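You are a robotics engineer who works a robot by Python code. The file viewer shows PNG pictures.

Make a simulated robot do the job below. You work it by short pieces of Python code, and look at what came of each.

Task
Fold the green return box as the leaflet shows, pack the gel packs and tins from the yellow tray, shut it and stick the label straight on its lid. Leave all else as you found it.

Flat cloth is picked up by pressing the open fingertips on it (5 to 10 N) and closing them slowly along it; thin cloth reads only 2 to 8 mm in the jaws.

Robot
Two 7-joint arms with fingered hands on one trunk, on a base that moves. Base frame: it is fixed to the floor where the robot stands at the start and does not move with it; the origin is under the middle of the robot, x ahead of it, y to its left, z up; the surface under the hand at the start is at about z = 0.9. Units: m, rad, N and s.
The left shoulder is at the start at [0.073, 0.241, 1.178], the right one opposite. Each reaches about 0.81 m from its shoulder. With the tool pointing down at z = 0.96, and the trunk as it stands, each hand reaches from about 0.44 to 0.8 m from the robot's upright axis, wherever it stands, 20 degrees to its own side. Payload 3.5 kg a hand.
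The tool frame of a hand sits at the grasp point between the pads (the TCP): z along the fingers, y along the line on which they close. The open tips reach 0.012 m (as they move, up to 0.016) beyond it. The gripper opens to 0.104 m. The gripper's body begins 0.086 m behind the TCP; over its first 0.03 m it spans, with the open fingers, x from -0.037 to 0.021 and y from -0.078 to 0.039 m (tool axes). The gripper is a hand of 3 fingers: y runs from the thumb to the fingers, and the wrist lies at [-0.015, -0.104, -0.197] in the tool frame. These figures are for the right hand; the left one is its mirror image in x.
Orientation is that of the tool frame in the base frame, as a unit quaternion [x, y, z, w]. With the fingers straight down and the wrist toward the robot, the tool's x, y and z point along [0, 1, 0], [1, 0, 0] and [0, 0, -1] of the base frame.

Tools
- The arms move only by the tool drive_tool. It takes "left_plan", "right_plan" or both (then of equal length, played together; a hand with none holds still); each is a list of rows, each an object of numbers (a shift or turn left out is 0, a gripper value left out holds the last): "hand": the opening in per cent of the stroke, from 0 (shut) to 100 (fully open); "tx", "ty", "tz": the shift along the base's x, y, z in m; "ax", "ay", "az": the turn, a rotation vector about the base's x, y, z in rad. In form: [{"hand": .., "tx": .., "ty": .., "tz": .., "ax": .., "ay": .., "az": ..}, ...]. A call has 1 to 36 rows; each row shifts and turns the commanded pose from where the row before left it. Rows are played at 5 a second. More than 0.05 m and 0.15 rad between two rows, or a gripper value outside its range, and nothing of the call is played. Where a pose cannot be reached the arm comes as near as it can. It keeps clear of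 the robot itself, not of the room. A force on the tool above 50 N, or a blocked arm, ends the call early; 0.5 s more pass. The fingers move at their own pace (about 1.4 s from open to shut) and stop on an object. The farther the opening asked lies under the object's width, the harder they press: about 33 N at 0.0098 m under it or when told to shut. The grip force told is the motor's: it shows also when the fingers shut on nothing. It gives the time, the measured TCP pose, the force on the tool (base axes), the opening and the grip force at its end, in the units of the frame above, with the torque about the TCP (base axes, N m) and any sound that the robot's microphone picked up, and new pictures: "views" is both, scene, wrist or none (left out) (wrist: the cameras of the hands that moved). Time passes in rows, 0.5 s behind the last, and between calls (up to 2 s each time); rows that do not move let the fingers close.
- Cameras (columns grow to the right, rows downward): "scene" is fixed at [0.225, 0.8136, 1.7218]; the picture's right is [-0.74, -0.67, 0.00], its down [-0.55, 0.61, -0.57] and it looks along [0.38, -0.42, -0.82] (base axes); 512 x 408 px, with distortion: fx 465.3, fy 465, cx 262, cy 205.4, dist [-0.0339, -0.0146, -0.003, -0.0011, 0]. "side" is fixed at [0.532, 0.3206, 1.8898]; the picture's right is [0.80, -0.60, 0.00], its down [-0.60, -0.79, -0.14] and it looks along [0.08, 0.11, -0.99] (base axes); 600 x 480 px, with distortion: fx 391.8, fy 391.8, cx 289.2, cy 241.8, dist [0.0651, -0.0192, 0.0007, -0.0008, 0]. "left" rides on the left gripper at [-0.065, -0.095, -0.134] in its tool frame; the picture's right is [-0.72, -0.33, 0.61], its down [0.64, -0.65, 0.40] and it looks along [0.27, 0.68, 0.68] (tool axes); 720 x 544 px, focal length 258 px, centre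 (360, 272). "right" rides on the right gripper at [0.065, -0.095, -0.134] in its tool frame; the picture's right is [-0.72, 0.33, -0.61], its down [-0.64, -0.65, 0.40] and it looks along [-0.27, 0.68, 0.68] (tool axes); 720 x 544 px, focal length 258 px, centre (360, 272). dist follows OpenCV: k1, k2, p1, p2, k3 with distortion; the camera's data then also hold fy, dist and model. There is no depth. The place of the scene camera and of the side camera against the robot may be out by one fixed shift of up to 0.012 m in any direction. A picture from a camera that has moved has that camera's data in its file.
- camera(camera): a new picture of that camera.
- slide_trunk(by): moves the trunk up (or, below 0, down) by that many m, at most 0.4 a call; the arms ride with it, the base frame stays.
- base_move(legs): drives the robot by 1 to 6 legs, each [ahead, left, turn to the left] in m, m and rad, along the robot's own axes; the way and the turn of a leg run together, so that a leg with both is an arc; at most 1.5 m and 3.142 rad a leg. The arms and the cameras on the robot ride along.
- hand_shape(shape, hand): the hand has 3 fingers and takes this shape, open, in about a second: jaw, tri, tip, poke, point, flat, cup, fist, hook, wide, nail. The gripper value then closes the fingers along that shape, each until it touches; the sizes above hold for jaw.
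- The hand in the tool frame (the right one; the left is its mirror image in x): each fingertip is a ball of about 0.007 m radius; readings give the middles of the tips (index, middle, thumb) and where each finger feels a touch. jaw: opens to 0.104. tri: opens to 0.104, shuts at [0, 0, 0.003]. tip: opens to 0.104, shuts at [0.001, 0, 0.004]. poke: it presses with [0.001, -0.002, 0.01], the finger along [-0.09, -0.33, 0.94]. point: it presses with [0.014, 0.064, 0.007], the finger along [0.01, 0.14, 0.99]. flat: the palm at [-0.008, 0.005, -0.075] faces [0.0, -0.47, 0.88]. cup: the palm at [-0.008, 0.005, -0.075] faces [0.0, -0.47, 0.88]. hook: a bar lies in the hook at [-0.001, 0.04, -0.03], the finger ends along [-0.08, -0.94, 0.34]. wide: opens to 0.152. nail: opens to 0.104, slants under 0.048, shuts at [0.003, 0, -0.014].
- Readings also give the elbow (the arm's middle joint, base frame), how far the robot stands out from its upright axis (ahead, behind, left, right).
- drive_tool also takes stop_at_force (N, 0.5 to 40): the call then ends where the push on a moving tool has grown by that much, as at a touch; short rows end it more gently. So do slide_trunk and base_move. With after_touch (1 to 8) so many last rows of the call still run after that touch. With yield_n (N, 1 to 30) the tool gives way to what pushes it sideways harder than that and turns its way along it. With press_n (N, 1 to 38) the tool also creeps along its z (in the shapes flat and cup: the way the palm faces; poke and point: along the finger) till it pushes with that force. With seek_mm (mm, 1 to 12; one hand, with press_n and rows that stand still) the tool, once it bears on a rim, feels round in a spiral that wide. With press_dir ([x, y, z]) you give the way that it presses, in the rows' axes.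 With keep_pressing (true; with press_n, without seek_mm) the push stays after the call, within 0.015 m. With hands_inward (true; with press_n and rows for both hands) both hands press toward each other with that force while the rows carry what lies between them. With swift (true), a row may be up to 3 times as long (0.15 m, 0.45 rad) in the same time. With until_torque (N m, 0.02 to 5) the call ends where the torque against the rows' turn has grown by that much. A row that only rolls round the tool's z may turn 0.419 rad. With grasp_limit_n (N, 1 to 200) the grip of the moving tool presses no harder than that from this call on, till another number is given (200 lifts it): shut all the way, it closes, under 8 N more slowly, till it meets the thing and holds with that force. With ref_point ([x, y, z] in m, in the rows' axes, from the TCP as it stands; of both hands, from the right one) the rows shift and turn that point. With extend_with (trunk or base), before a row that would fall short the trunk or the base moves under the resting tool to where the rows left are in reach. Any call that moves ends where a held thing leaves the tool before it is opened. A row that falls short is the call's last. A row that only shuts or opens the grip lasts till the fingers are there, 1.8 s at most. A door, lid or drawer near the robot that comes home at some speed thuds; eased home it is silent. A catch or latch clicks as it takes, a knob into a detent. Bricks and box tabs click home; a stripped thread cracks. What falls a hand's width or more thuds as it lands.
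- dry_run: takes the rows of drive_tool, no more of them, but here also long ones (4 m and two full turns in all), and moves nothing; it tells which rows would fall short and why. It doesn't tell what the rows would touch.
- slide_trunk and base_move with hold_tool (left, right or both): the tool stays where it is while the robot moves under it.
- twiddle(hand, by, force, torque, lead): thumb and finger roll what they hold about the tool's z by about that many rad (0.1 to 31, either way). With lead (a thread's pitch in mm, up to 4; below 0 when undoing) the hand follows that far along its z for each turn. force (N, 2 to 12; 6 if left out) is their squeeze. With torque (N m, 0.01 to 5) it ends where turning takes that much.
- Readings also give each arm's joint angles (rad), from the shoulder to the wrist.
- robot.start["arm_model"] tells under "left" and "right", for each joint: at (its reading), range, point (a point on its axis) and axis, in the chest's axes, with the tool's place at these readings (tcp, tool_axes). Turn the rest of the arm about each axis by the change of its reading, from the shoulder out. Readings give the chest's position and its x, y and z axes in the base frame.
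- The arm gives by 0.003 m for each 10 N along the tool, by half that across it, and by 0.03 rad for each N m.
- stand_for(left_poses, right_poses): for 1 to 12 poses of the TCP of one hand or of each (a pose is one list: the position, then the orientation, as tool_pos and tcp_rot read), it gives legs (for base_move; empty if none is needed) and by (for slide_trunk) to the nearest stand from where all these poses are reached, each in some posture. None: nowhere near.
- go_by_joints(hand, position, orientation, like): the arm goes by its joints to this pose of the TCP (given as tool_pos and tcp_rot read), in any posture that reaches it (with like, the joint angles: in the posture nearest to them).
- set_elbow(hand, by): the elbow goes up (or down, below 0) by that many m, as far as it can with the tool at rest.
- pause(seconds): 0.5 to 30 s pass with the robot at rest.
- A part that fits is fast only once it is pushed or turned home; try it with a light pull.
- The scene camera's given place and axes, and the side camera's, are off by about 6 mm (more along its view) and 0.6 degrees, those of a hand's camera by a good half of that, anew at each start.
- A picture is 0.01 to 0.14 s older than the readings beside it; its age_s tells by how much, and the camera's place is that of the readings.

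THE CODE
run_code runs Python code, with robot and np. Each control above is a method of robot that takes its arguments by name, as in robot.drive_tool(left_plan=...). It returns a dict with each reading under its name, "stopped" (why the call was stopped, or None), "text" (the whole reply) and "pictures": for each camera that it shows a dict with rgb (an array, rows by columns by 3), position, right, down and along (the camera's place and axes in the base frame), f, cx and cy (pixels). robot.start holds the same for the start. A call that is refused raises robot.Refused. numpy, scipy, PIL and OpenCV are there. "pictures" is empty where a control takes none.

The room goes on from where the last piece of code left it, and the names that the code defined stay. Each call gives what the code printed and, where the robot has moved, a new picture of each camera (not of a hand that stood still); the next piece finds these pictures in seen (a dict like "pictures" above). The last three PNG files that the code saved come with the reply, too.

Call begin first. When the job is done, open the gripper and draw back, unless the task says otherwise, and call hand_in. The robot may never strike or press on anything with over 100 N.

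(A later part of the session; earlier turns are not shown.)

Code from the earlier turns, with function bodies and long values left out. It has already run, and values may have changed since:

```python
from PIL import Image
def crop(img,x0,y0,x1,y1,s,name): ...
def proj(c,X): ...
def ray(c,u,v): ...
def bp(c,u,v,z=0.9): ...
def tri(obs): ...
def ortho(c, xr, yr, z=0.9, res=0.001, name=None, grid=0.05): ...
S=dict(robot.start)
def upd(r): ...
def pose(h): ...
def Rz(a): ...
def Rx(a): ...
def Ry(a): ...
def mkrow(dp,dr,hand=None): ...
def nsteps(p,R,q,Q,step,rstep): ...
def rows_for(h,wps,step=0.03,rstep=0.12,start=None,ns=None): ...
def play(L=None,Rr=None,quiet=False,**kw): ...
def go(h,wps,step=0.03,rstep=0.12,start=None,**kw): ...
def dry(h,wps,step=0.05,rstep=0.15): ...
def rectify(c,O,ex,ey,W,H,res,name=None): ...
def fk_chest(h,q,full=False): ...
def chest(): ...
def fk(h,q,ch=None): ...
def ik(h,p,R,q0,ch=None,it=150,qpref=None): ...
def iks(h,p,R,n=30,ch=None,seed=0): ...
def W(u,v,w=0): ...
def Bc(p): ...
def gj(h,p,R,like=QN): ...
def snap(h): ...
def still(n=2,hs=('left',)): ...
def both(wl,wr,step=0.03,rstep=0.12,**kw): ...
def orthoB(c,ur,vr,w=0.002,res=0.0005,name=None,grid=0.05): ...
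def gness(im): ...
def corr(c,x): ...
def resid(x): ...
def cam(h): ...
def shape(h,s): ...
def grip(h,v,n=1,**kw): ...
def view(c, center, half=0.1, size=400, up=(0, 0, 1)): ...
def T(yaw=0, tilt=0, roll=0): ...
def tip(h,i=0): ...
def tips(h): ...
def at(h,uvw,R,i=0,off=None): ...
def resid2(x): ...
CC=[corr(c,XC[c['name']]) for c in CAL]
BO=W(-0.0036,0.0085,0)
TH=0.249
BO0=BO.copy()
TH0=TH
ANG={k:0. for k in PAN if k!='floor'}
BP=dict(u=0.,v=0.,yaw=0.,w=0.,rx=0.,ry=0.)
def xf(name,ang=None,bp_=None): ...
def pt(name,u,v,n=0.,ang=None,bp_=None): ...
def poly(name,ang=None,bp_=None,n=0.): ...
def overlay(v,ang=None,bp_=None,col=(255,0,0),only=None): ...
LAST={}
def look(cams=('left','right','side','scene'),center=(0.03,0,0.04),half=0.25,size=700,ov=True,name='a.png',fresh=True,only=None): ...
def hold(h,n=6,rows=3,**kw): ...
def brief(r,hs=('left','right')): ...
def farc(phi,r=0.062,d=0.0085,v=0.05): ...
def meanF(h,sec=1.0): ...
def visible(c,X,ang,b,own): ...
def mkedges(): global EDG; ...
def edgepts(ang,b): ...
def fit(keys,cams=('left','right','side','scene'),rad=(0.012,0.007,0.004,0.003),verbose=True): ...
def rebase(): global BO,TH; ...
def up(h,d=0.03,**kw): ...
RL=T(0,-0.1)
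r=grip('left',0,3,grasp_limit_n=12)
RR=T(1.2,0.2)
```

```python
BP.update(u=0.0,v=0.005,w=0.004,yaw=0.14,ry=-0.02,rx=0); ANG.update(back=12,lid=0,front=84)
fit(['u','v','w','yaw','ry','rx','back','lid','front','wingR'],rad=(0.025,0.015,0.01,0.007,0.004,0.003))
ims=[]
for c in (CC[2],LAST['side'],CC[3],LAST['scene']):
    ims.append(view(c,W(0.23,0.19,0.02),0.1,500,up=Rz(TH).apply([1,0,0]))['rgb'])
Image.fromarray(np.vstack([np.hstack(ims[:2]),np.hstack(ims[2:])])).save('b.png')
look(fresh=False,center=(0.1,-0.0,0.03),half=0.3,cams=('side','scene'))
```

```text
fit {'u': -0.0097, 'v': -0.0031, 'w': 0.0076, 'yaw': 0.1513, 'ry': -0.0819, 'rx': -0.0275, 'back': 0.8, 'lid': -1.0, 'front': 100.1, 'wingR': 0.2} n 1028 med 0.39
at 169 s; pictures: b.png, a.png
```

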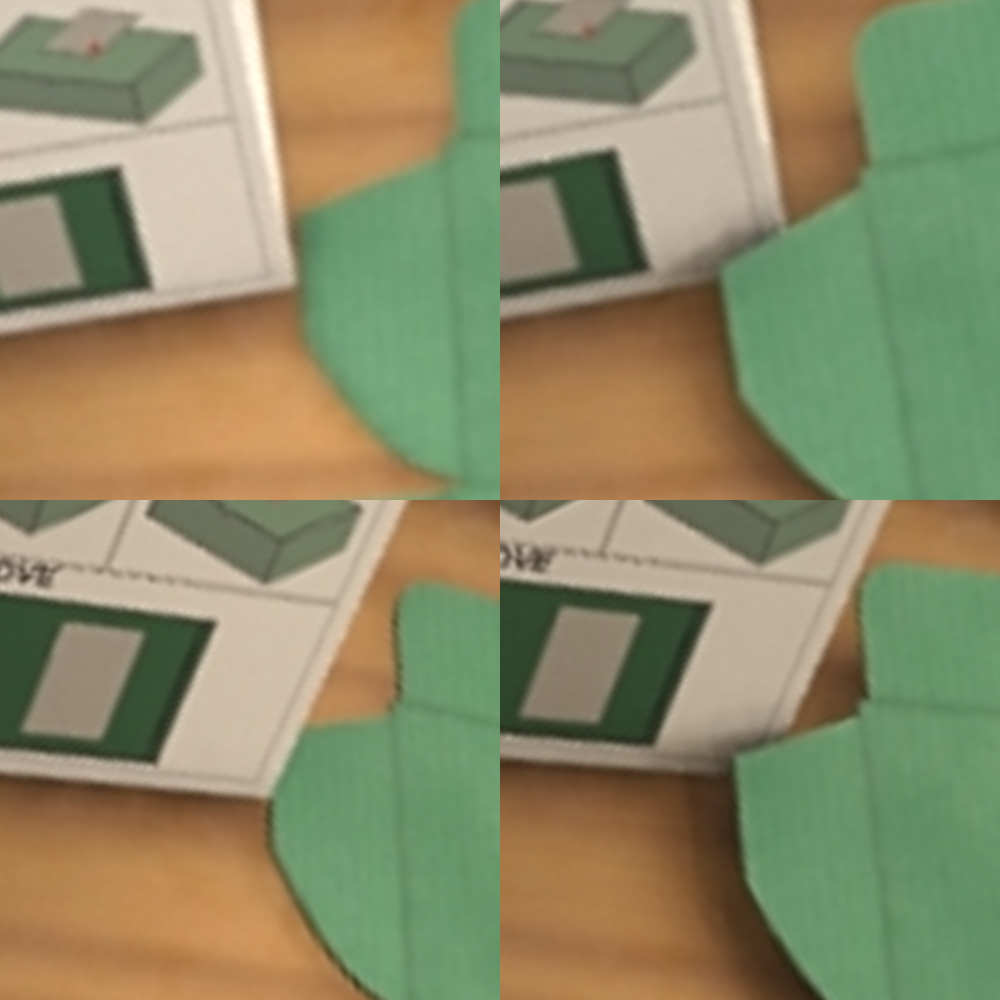

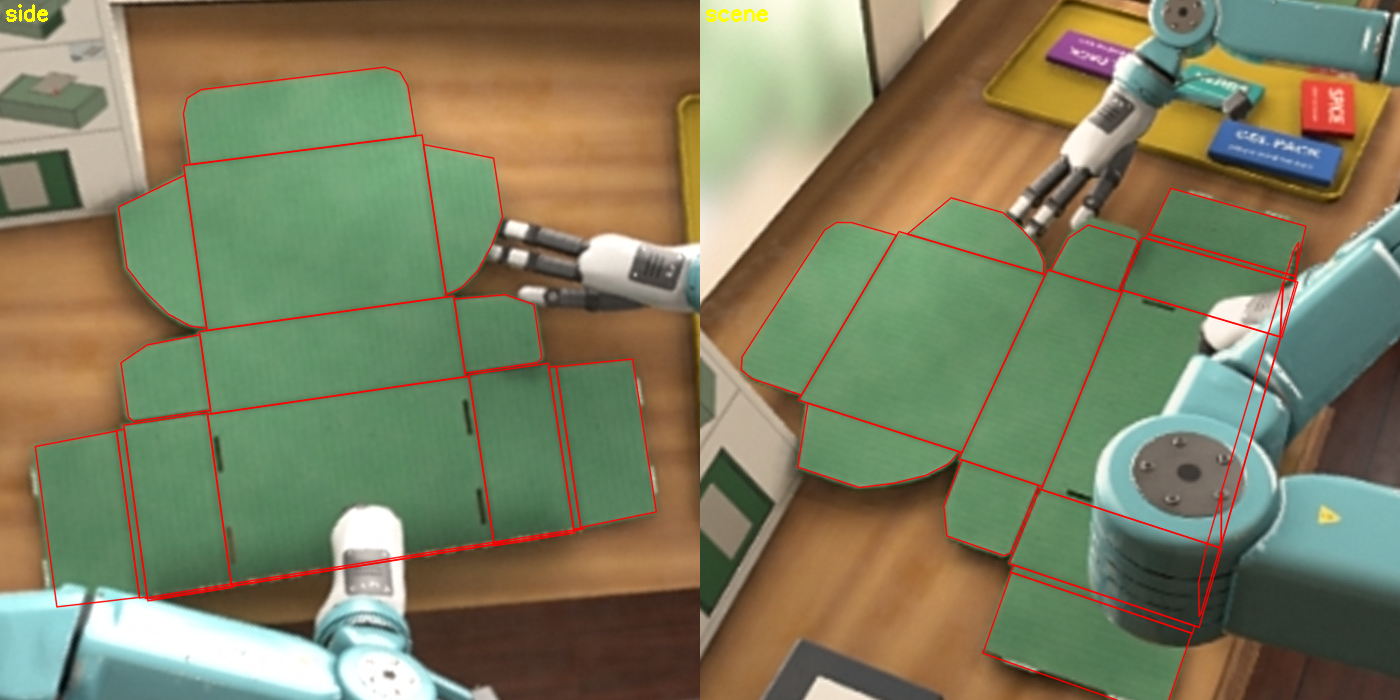

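```python
grip('left',45,2,grasp_limit_n=200)
up('left',0.07,quiet=True)
BP.update(w=0.006,ry=-0.08); rebase(); ANG['front']=84
RL=T(-1.0,0)
go('left',[(W(0.0,0.02,0.12),RL,0),(W(0.03,-0.01,0.04),RL)])
go('left',[(W(0.03,-0.01,0.018),RL)],step=0.005)
hold('left',12,rows=5)
BP.update(w=0,ry=0,rx=0); ANG.update(back=10)
look(ov=False); fit(['u','v','yaw','back','lid','front','wingR','ebR'],rad=(0.02,0.012,0.007,0.004,0.003)); look(fresh=False,center=(0.1,-0.0,0.03),half=0.28)
print(tips('right'))
```

```text
box vs start [-0.0048 -0.0012  0.    ] 0.119
t 174.5 stop:  
  left tcp [ 0.0317 -0.0087  0.0371] tip [ 0.0281 -0.0138  0.0333] F [ 0.2 -0.2 -0.1] w 0.0 g 32.3 q [ 1.6  0.5 -1.6  1.8  1.2 -1.   0.5]  
t 175.8 stop:  
  left tcp [ 0.0284 -0.0099  0.0198] tip [ 0.0238 -0.0154  0.017 ] F [ 0.6 -0.  -0.3] w 0.0 g 32.7 q [ 1.6  0.5 -1.6  1.8  1.1 -0.9  0.5]  
t 176.9 stop:  
  left tcp [ 0.0287 -0.0121  0.0138] tip [ 0.0246 -0.0157  0.0113] F [-0.5  0.5 12.7] w 0.0 g 32.8 q [ 1.6  0.5 -1.6  1.8  1.1 -0.9  0.5]  
fit {'u': -0.0084, 'v': 0.0043, 'yaw': 0.0639, 'back': -1.1, 'lid': 12.1, 'front': 94.5, 'wingR': -6.2, 'ebR': 2.1} n 879 med 0.38
[[ 0.1797 -0.1523  0.0172]
 [ 0.2044 -0.1539  0.014 ]
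 [ 0.134  -0.1757  0.0313]]
at 177 s; pictures: scene, left, side, a.png
```

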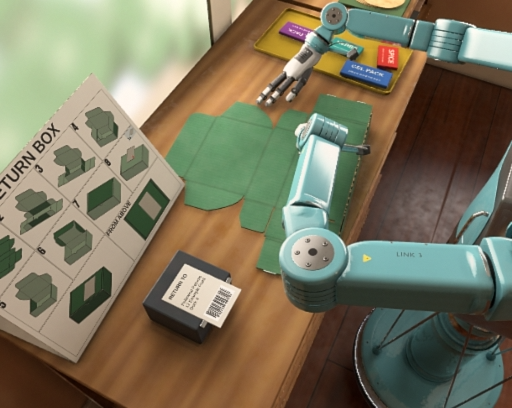

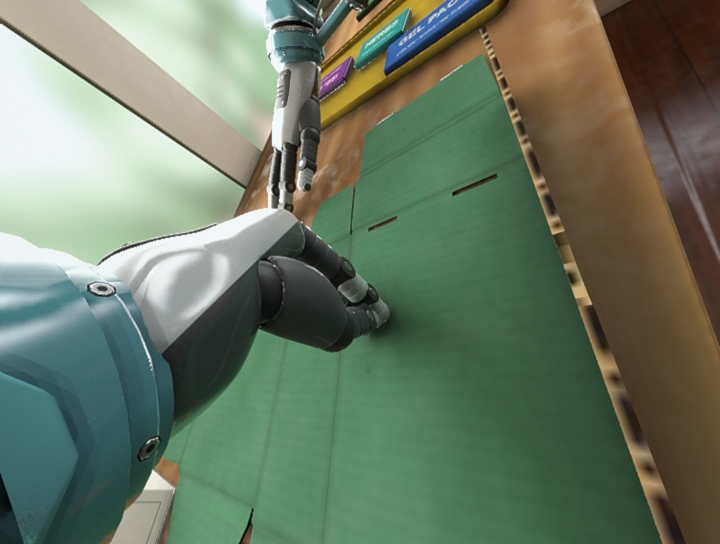

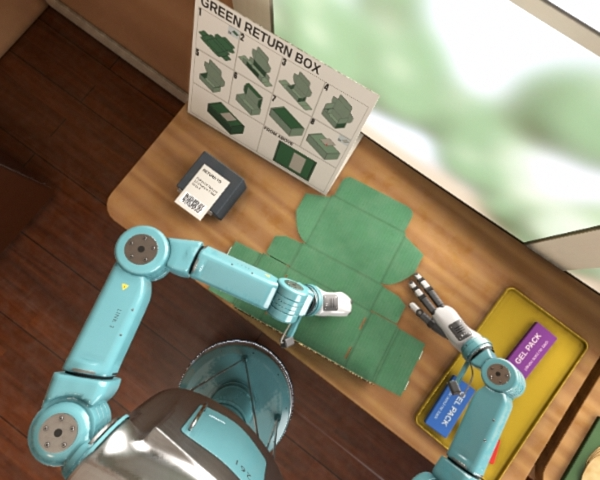

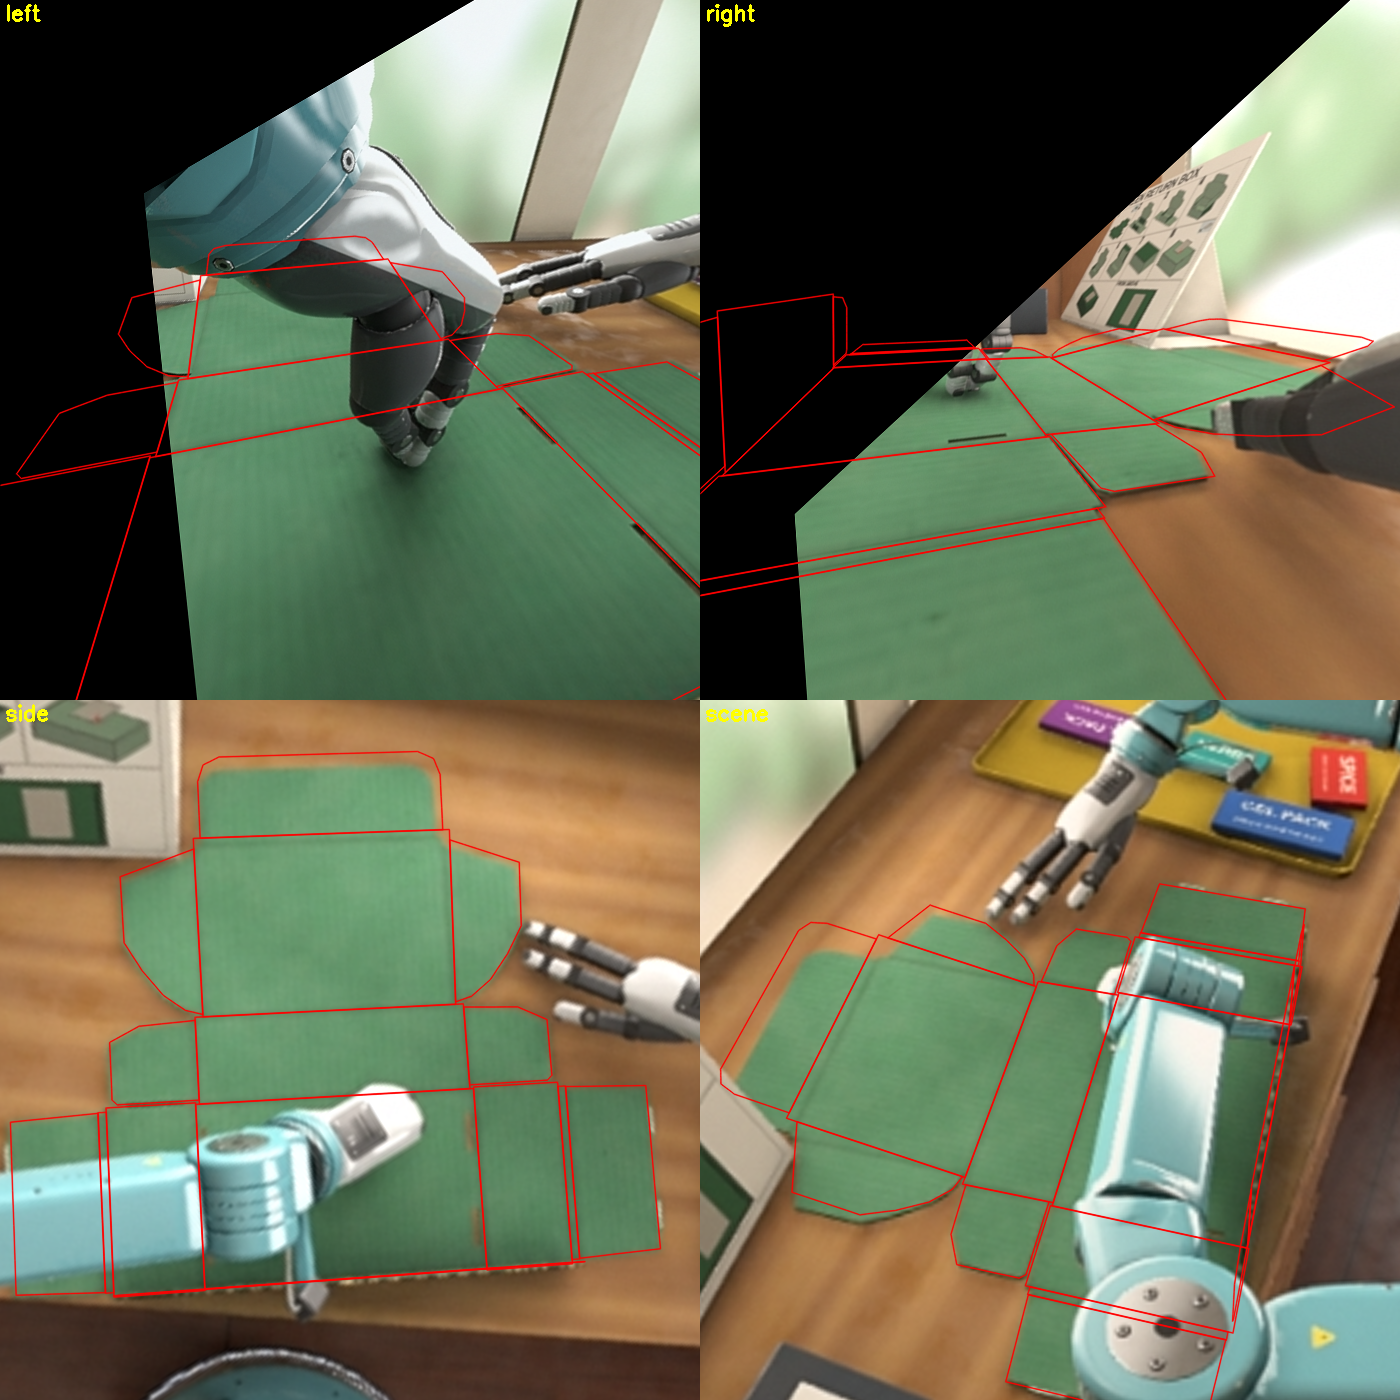

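```python
ANG.update(back=0,lid=0,wingR=0,ebR=0,front=84)
fit(['u','v','yaw']); rebase()
print('leaflet now',tri([(LAST['side'],378.5,99.5),(LAST['scene'],96,73.5)])[0])
up('right',0.08,quiet=True)
shape('right','jaw')
RR=T(0.5,0)
go('right',[(W(0.0,-0.2,0.13),RR,0),(W(0.0,-0.16,0.04),RR),(W(0.0,-0.16,0.017),RR)])
def two_drag(du,dv,dyaw,n=10,f=3):
    c0=W(0,0,0); out={}
    for h in('left','right'):
        p,R=pose(h); wps=[]
        for s in np.arange(1,n+1)/n:
            wps.append((c0+Rz(TH).apply([du*s,dv*s,0])+Rz(dyaw*s).apply(p-c0),Rz(dyaw*s)*R))
        out[h]=[mkrow([0,0,0],[0,0,0])]*4+rows_for(h,wps)
    return play(L=out['left'],Rr=out['right'],press_n=f,press_dir=[0,0,-1])
tgt=Rz(-TH).apply(BO0+Rz(TH0).apply([0.0,-0.015,0])-BO); dy=TH0-TH; print(tgt,dy)
two_drag(tgt[0],tgt[1],dy,n=12)
BP.update(u=tgt[0],v=tgt[1],yaw=dy)
look(ov=False); fit(['u','v','yaw'],rad=(0.02,0.012,0.007,0.004,0.003)); rebase(); look(fresh=False,center=(0.1,-0.0,0.03),half=0.28,cams=('side','right'))
```

```text
fit {'u': -0.009, 'v': 0.0041, 'yaw': 0.0642} n 809 med 0.37
box vs start [-0.0142  0.0018  0.    ] 0.183
leaflet now [0.899  0.5133 1.1612]
t 184.8 stop:  
  right tcp [ 0.0002 -0.1591  0.0157] tip [ 0.0076 -0.1482  0.0118] F [-0.6  0.1 -0.4] w 0.023 g 0.0 q [ 1.1  0.8 -1.1  2.   1.  -1.1  0.4]  
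[ 0.0109 -0.0191  0.    ] -0.18321632670135957
t 188.5 stop:  
  left tcp [ 0.045  -0.0419  0.0129] tip [ 0.0392 -0.0422  0.0108] F [0.3 1.4 2.9] w 0.0 g 33.1 q [ 1.6  0.4 -1.6  1.6  1.3 -0.9  0.2]  
  right tcp [-0.0173 -0.1751  0.0135] tip [-0.018  -0.1682  0.0102] F [1.1 0.4 2.5] w 0.0001 g 32.8 q [ 1.1  0.9 -1.1  2.1  0.9 -1.2  0.6]  
fit {'u': 0.0114, 'v': -0.017, 'yaw': -0.13} n 360 med 0.68
box vs start [ 0.0001 -0.0129  0.    ] 0.053
at 189 s; pictures: scene, right, left, side, a.png
```

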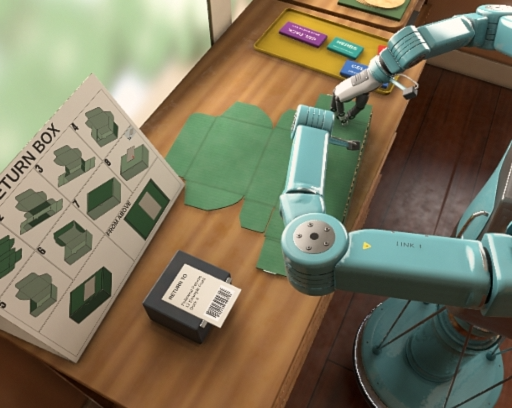

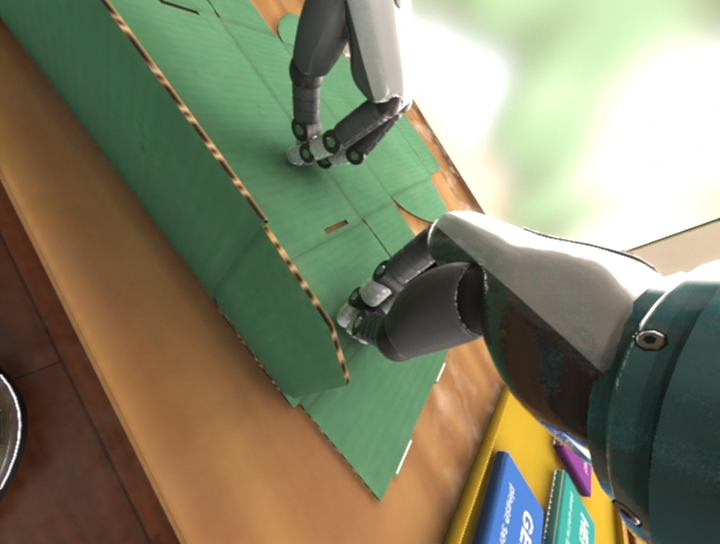

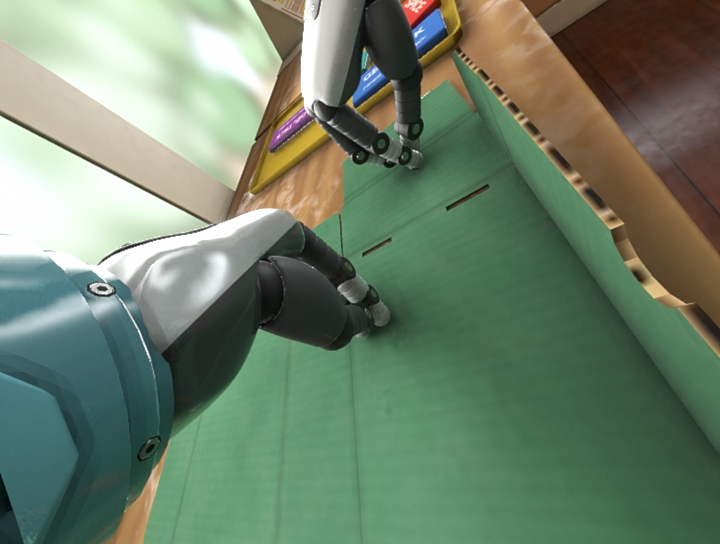

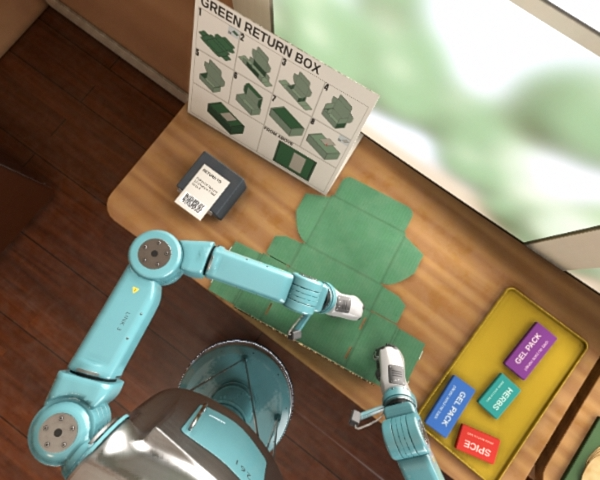

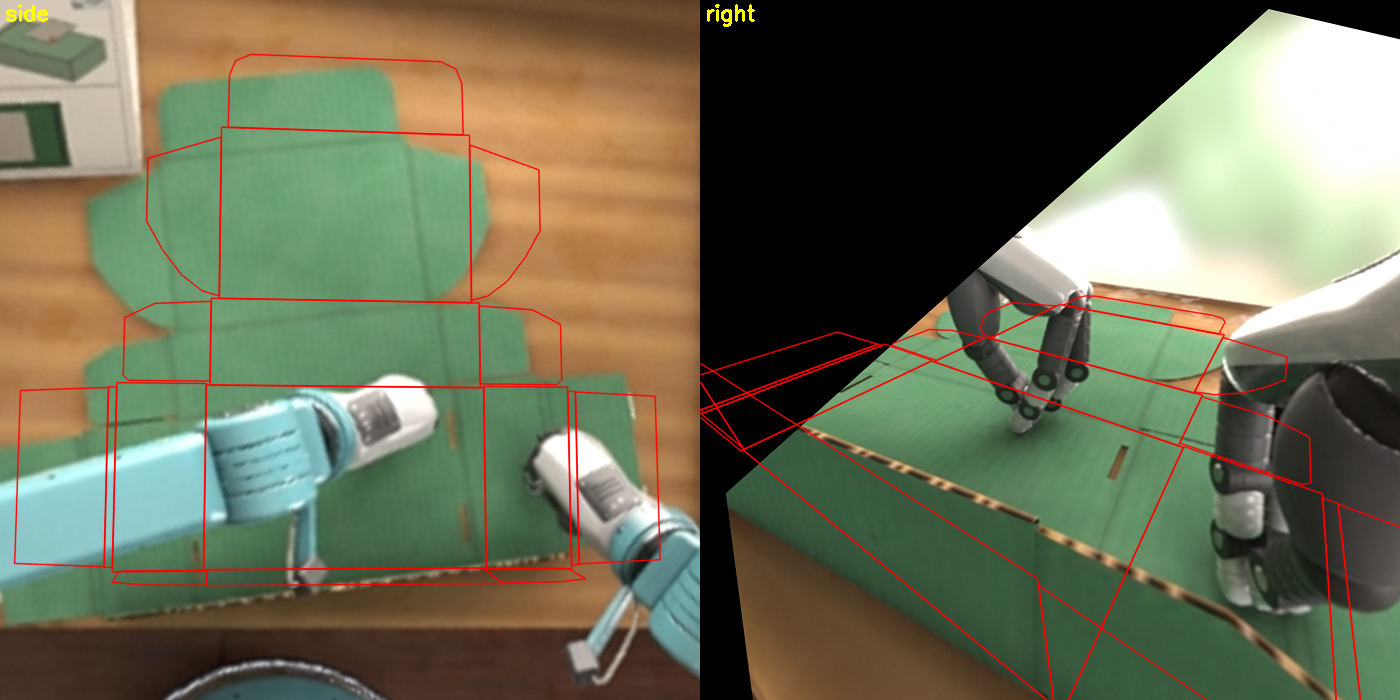

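```python
def setframe(du,dv,dyaw):
    global BO,TH
    BO=BO0+Rz(TH0).apply([du,dv,0]); TH=TH0+dyaw; BP.update(u=0.,v=0.,yaw=0.,w=0.,rx=0.,ry=0.)
setframe(-0.0142,0.0018,0.183); fit(['u','v','yaw']); rebase()
pl,Rl=pose('left'); pr,Rr_=pose('right')
both([(pl+[0,0,0.015],Rl),(W(0.02,0.03,0.03),T(-1.0),50)],[(pr+[0,0,0.015],Rr_),(W(0.01,-0.16,0.03),T(0.7),50)])
still(5,('left','right'))
both([(W(0.02,0.03,0.016),T(-1.0))],[(W(0.01,-0.16,0.016),T(0.7))])
tgt=Rz(-TH).apply(BO0+Rz(TH0).apply([0.0,-0.015,0])-BO); dy=TH0-TH; print(tgt,dy)
two_drag(tgt[0],tgt[1],dy,n=12,f=2.5)
BP.update(u=tgt[0],v=tgt[1],yaw=dy)
look(ov=False); fit(['u','v','yaw'],rad=(0.02,0.012,0.007,0.004,0.003)); look(fresh=False,center=(0.1,-0.0,0.03),half=0.28,cams=('side','right'))
```

```text
fit {'u': -0.0009, 'v': 0.0003, 'yaw': 0.0001} n 819 med 0.37
box vs start [-0.0151  0.002   0.    ] 0.183
t 192.9 stop:  
  left tcp [0.0211 0.0297 0.0303] tip [ 0.0334 -0.002   0.0261] F [ 0.7 -0.6  0.3] w 0.0511 g 0.1 q [ 1.6  0.6 -1.6  2.   1.  -1.   0.7]  
  right tcp [ 0.0093 -0.1602  0.0296] tip [ 0.0315 -0.1341  0.0252] F [-0.7  0.4 -0.5] w 0.0521 g 0.2 q [ 1.2  0.8 -1.1  1.9  1.2 -1.1  0.1]  
t 194.7 stop:  
  left tcp [0.0176 0.0292 0.0149] tip [ 0.0298 -0.0026  0.0107] F [ 0.7  0.2 -0.1] w 0.0511 g 0.0 q [ 1.6  0.6 -1.6  2.   1.  -1.   0.7]  
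  right tcp [ 0.0089 -0.1614  0.0153] tip [ 0.031  -0.1353  0.0109] F [-0.4  0.6  0.3] w 0.0521 g 0.0 q [ 1.2  0.8 -1.1  1.9  1.2 -1.1  0.1]  
[ 0.0118 -0.0194  0.    ] -0.18308205534917088
t 198.4 stop:  
  left tcp [0.0341 0.0055 0.0144] tip [ 0.0406 -0.0278  0.0099] F [-0.6 -0.1  1.5] w 0.0525 g 0.0 q [ 1.6  0.6 -1.6  1.8  1.2 -0.9  0.4] touch [[-0.01, 0.0338, 0.0131], [0.007, 0.0317, 0.0122], -]
  right tcp [-0.0083 -0.179   0.0147] tip [ 0.0174 -0.1571  0.0118] F [0.9 0.5 2.4] w 0.052 g 0.1 q [ 1.1  0.9 -1.1  2.1  1.  -1.1  0.3] touch [-, [-0.0086, 0.0321, 0.0122], [0.0044, -0.0381, 0.0121]]
fit {'u': 0.0185, 'v': -0.0154, 'yaw': -0.1377} n 378 med 0.64
at 198 s; pictures: scene, right, left, side, a.png
```

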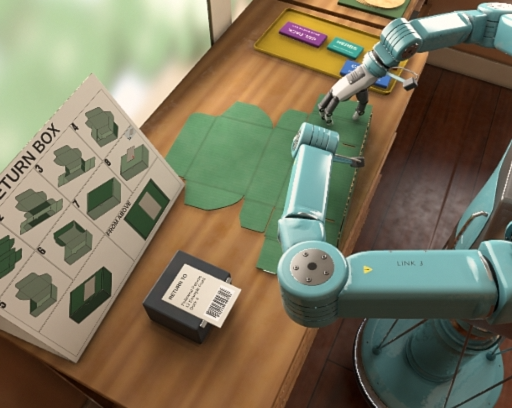

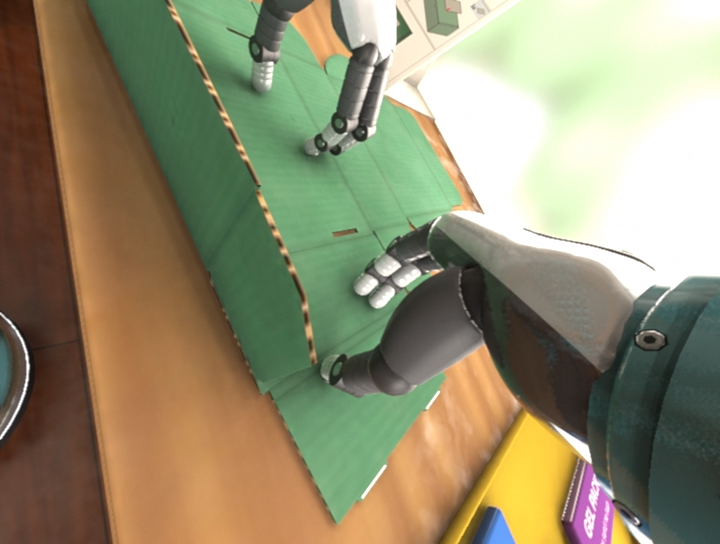

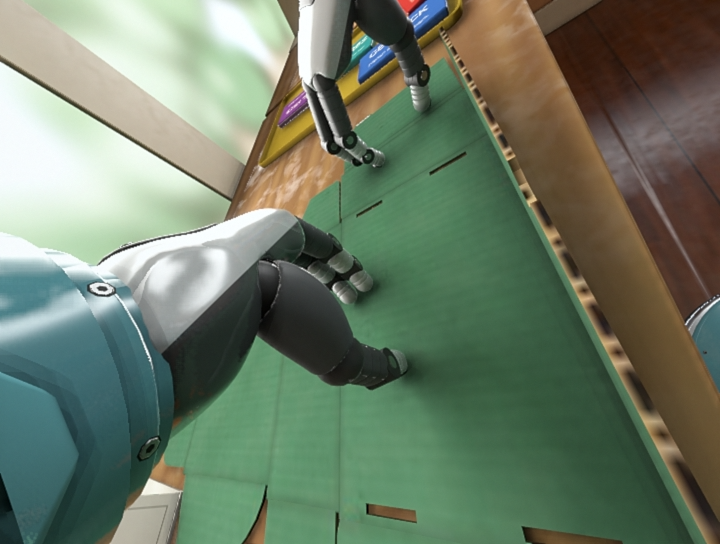

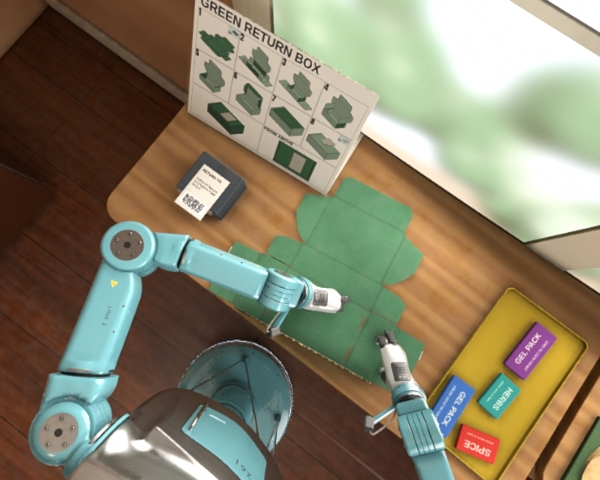

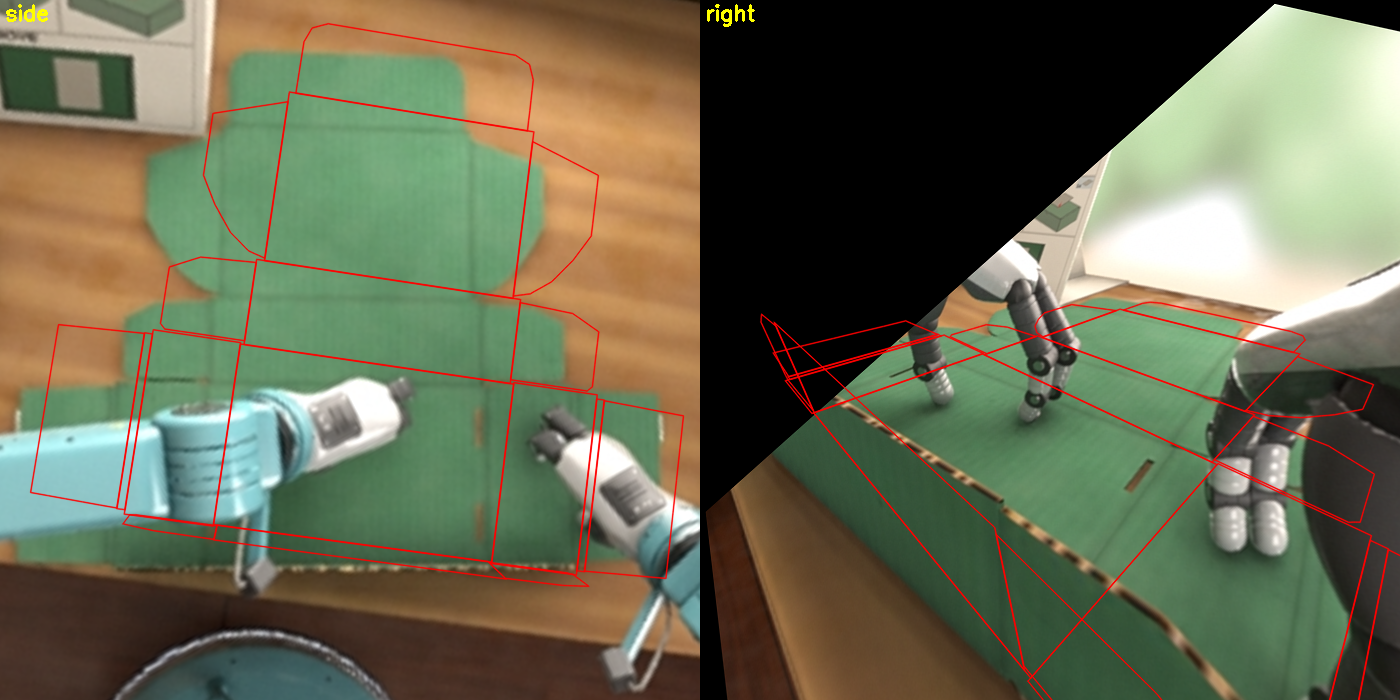

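```python
BP.update(u=0,v=0,yaw=0); fit(['u','v','yaw']); rebase()
pl,Rl=pose('left'); pr,Rr_=pose('right')
both([(pl+[0,0,0.11],Rl),(W(-0.02,0.15,0.15),T(-0.8),0)],[(pr+[0,0,0.11],Rr_),(W(-0.02,-0.19,0.15),T(0.7))])
def base_to(dist,lat=0.,dyaw=0.):
    x,y,hd=S['robot x, y, heading']; g=W(-dist,lat,0)[:2]; hn=TH+dyaw
    d=Rz(-hn).apply([g[0]-x,g[1]-y,0])
    legs=([[0,0,float(hn-hd)]] if abs(hn-hd)>0.01 else [])+[[float(d[0]),float(d[1]),0]]
    r=upd(robot.base_move(legs=legs)); brief(r); x,y,hd=S['robot x, y, heading']; print('base in B',Bc([x,y,0.9]),round(hd-TH,3))
base_to(0.45,-0.02)
shape('right','nail'); grip('right',45,4); still(3,('right',)); print(S['right_fingertips'],S['right_width'])
RL=T(-1.0,0)
go('left',[(W(0.03,0.0,0.12),RL,0),(W(0.03,-0.0,0.018),RL)])
hold('left',12,rows=5)
RR=T(1.05,0.1)
dry('right',[at('right',(0.18,-0.19,0.05),RR,2),at('right',(0.205,-0.14,0.008),RR,2)])
```

```text
fit {'u': -0.0003, 'v': -0.0007, 'yaw': -0.0017} n 894 med 0.46
box vs start [-0.0153  0.0012  0.    ] 0.181
t 201.0 stop:  
  left tcp [-0.0182  0.1497  0.148 ] tip [-0.0168  0.1394  0.1446] F [-0.2  0.2 -0.6] w 0.0046 g 0.0 q [ 1.9  1.1 -1.4  2.4  1.4 -1.2  0.8]  
  right tcp [-0.0196 -0.19    0.1495] tip [ 0.002  -0.1639  0.1466] F [-0.  -0.3  0.1] w 0.0524 g 0.1 q [ 1.4  0.9 -0.9  2.   1.5 -1.4  0.1]  
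t 203.1 stop:  
  left tcp [-0.038   0.1342  0.1494] tip [-0.039   0.1279  0.1466] F [ 0.1 -0.   0. ] w 0.0 g 32.7 q [ 1.9  1.1 -1.5  2.4  1.4 -1.2  0.7]  
  right tcp [ 0.0179 -0.2016  0.149 ] tip [ 0.0346 -0.1722  0.1461] F [ 0.8  0.2 -0.7] w 0.0524 g 0.1 q [ 1.4  0.9 -0.9  2.   1.5 -1.4  0.1]  
base in B [-0.4565 -0.0185  0.    ] -0.006
[[0.0011, 0.0309, -0.0136], [-0.0092, -0.0046, -0.0462], [0.0002, -0.031, -0.0149]] 0.0467
t 210.2 stop:  
  left tcp [0.0315 0.0004 0.0172] tip [ 0.0283 -0.0051  0.0144] F [ 0.1 -0.  -0.3] w 0.0 g 32.9 q [ 1.6  0.6 -1.6  1.9  1.2 -0.9  0.4]  
t 211.4 stop:  
  left tcp [0.0321 0.0002 0.0127] tip [ 0.0279 -0.0027  0.0095] F [ 1.2 -0.9 12.1] w 0.0 g 32.8 q [ 1.6  0.6 -1.6  1.8  1.2 -0.9  0.4]  
every row is in reach
right fingertips at the last pose, as now bent (base frame): [[0.811, 0.258, 0.914], [0.817, 0.219, 0.943], [0.805, 0.196, 0.909]]
at 211 s; pictures: scene, right, left, side
```

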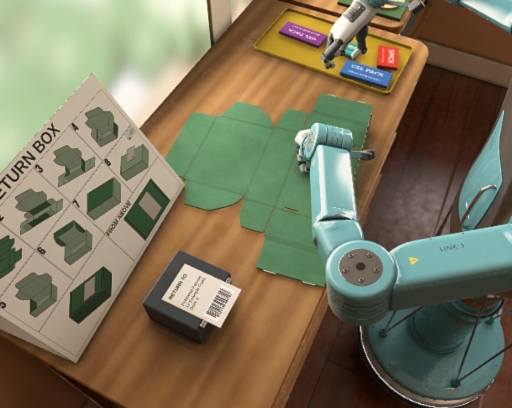

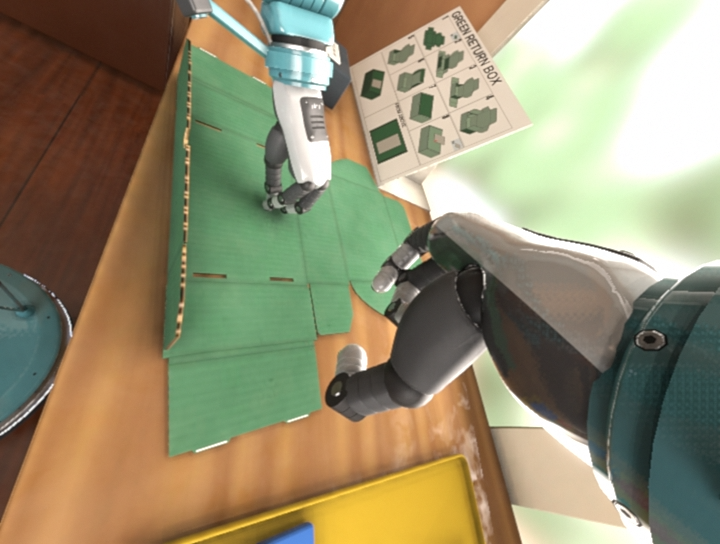

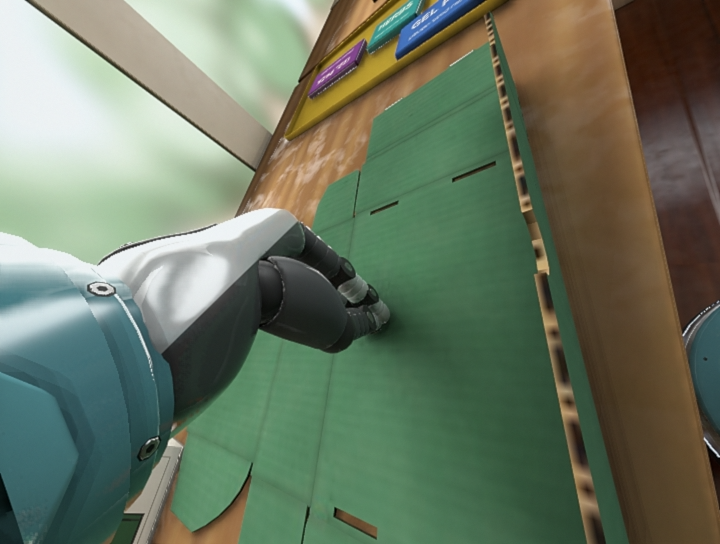

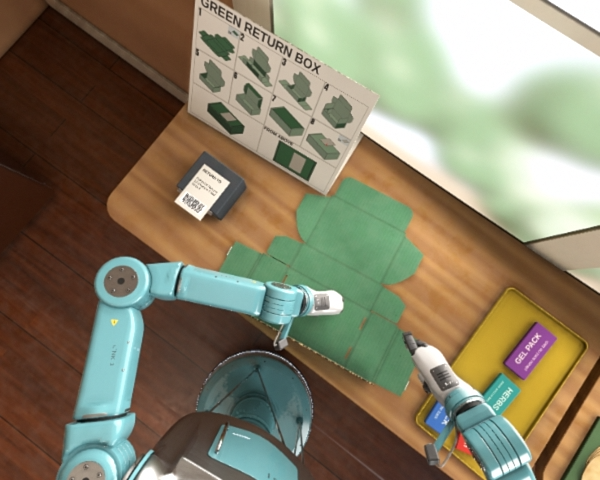

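```python
RR=T(1.05,0.12); hd=np.array([np.cos(1.05),np.sin(1.05),0]); e=np.array([0.197,-0.159,0])
go('right',[at('right',e-0.02*hd+[0,0,0.06],RR,2),at('right',e-0.02*hd+[0,0,0.014],RR,2)])
go('right',[at('right',e-0.02*hd+[0,0,0.004],RR,2)],step=0.001,stop_at_force=1.5)
print(tips('right'))
d=Rz(TH).apply(hd)
for k in range(4):
    r=play(Rr=[mkrow(d*0.002,[0,0,0])]*3+[mkrow([0,0,0],[0,0,0])]*2,press_n=2,press_dir=[0,0,-1]); print(tips('right')[2])
    if np.linalg.norm(r['right_force'][:2])>5: break
look(ov=False,center=(0.19,-0.15,0.01),half=0.08,cams=('right','scene'))
```

```text
t 214.0 stop:  
  right tcp [ 0.2056 -0.1496  0.0047] tip [ 0.219  -0.1238  0.0219] F [-0.3 -0.3 -0.5] w 0.0467 g 0.1 q [ 1.3  0.4 -0.9  0.9  1.5 -1.1 -0.8]  
t 216.4 stop: stopped in row 9 (right hand): the force on the tool changed by as much as was asked; the commanded pose now l 
  right tcp [ 0.2028 -0.1504 -0.0028] tip [ 0.2163 -0.1246  0.0143] F [0.2 0.1 0.3] w 0.0467 g 0.0 q [ 1.3  0.4 -0.9  0.9  1.5 -1.1 -0.8]  
[[ 0.2163 -0.1246  0.0143]
 [ 0.2059 -0.1637  0.0425]
 [ 0.1865 -0.1786  0.0083]]
t 217.6 stop:  
  right tcp [ 0.2052 -0.1434 -0.0039] tip [ 0.2187 -0.1176  0.0132] F [-1.3 -0.1  3.7] w 0.0468 g 0.1 q [ 1.3  0.3 -0.9  0.9  1.5 -1.1 -0.8] touch [-, -, [-0.0024, -0.0337, -0.0073]]
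[ 0.1889 -0.1716  0.0073]
t 218.8 stop:  
  right tcp [ 0.2087 -0.1372 -0.0029] tip [ 0.2222 -0.1113  0.0141] F [ 0.4 -0.7  2.3] w 0.0469 g 0.1 q [ 1.3  0.3 -0.9  0.8  1.5 -1.1 -0.8] touch [-, -, [-0.0031, -0.0345, -0.0068]]
[ 0.1914 -0.165   0.0071]
t 220.0 stop:  
  right tcp [ 0.2116 -0.134  -0.0024] tip [ 0.2252 -0.1082  0.0146] F [-1.9 -3.9  2.8] w 0.048 g 0.0 q [ 1.3  0.3 -0.9  0.8  1.5 -1.1 -0.8] touch [-, -, [-0.0022, -0.0295, -0.0076]]
[ 0.1943 -0.1619  0.0076]
t 221.3 stop:  
  right tcp [ 0.214  -0.1282 -0.0022] tip [ 0.2275 -0.1023  0.0148] F [-1.6 -2.2  1.4] w 0.0472 g 0.0 q [ 1.3  0.3 -0.9  0.8  1.5 -1.1 -0.8] touch [-, -, [-0.0008, -0.0268, -0.0066]]
[ 0.197  -0.156   0.0093]
at 221 s; pictures: scene, right, side, a.png
```

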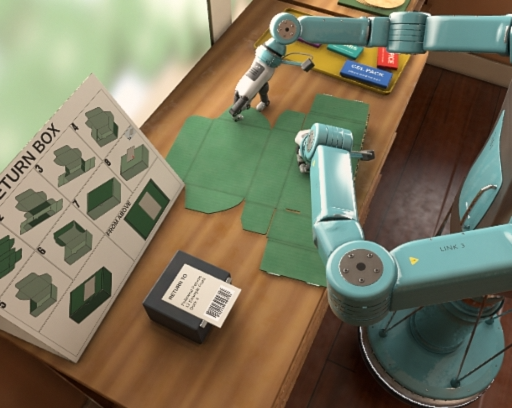

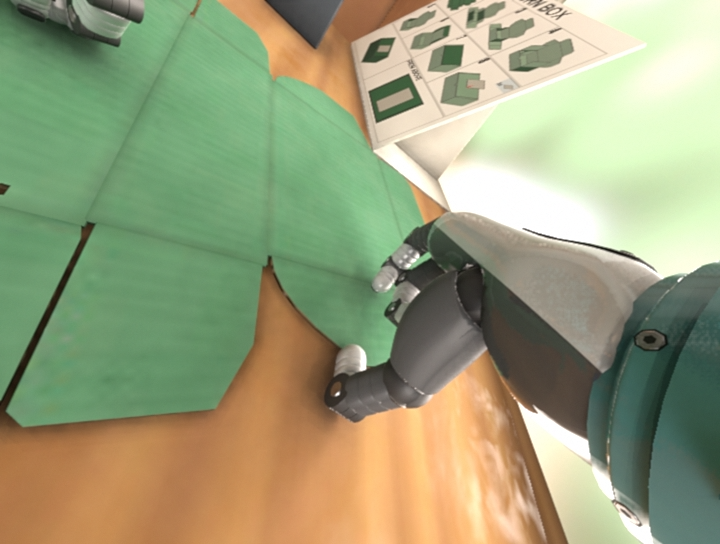

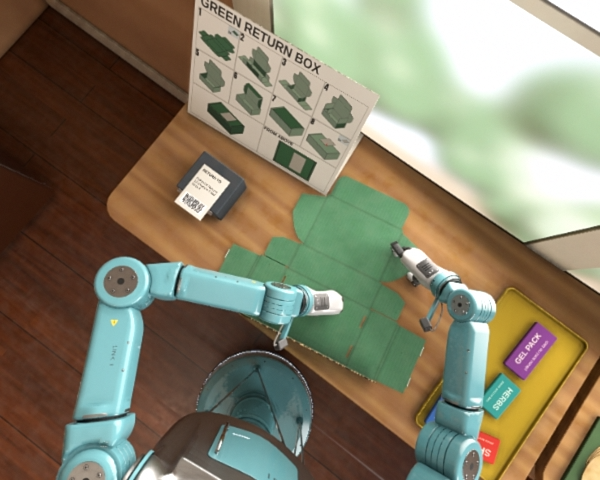

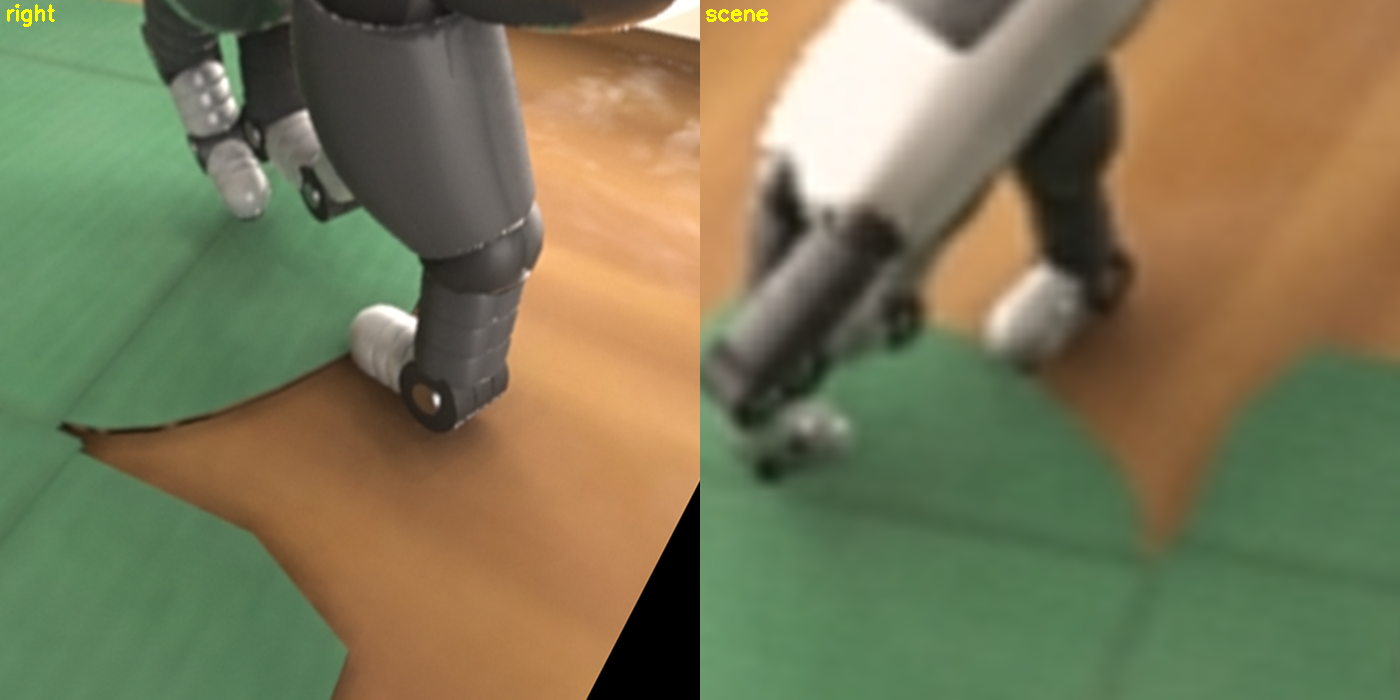

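```python
up('right',0.06,quiet=True)
look(ov=False); fit(['u','v','yaw']); rebase()
pl,Rl=pose('left')
both([(pl+[0,0,0.11],Rl),(W(-0.082,0.0,0.12),T(0,-0.1),45)],[(W(0.12,-0.28,0.13),T(1.0,0.2)),(W(0.12,-0.30,0.13),T(1.0,0.2))])
shape('right','flat')
RL=T(0,-0.1)
go('left',[(W(-0.082,0.0,0.10),RL),(W(-0.080,0.0,0.042),RL)],step=0.015,stop_at_force=4)
r=grip('left',0,3,grasp_limit_n=25); brief(r,['left'])
go('left',[(W(-0.082,-0.004,0.12),T(0,-0.05)),(W(-0.078,-0.015,0.20),T(-0.20,-0.1))],step=0.008,rstep=0.02)
BP.update(u=-0.015,v=-0.028,w=0.127,yaw=-0.17,ry=0.37,rx=0); ANG.update(back=-1,lid=3,front=88)
look(ov=False); fit(['u','v','w','yaw','ry','rx','back','lid','front'],rad=(0.03,0.02,0.015,0.01,0.007,0.004,0.003)); look(fresh=False,center=(0.1,-0.05,0.05),half=0.3)
```

```text
fit {'u': 0.0012, 'v': 0.0009, 'yaw': 0.0353} n 851 med 0.4
box vs start [-0.0144  0.0023  0.    ] 0.217
t 227.4 stop:  
  left tcp [-0.0833  0.0004  0.1138] tip [-0.054  -0.0059  0.1066] F [-0.  -0.8  0.3] w 0.0453 g 0.2 q [ 1.9  0.3 -1.6  2.2  1.2 -1.7  2. ]  
  right tcp [ 0.1203 -0.3033  0.1298] tip [ 0.1342 -0.2794  0.1492] F [-0.4 -0.4  0.3] w 0.0471 g 0.0 q [ 1.2  0.8 -0.7  1.4  1.7 -1.3 -0.7]  
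t 232.4 stop:  
  left tcp [-0.0809 -0.0006  0.0415] tip [-0.0516 -0.0065  0.0341] F [ 0.1 -0.  -0.5] w 0.0453 g 0.1 q [ 1.8  0.3 -1.7  2.2  1.  -1.7  2. ]  
t 234.5 stop:  
  left tcp [-0.0806  0.      0.0428] tip [-0.0755 -0.0068  0.039 ] F [-0.1  0.   0.6] w 0.0002 g 24.9 q [ 1.8  0.3 -1.7  2.2  1.  -1.7  2. ] touch [[-0.008, 0.0008, 0.0038], [0.0102, 0.0008, 0.0043], [0.0003, -0.0018, 0.0024]]
t 239.0 stop:  
  left tcp [-0.0784 -0.0155  0.1987] tip [-0.0753 -0.0229  0.1947] F [-0.3  0.5 -1.2] w 0.0003 g 25.0 q [ 2.1  0.3 -1.4  2.1  1.4 -1.7  1.7] touch [[-0.0063, 0.0022, 0.0033], [0.01, 0.0015, 0.0027], [0.0001, -0.0012, 0.0028]]
fit {'u': -0.0203, 'v': -0.0244, 'w': 0.1324, 'yaw': -0.1839, 'ry': 0.4071, 'rx': 0.0027, 'back': 0.9, 'lid': 1.6, 'front': 73.1} n 1025 med 0.34
at 239 s; pictures: scene, right, left, side, a.png
```

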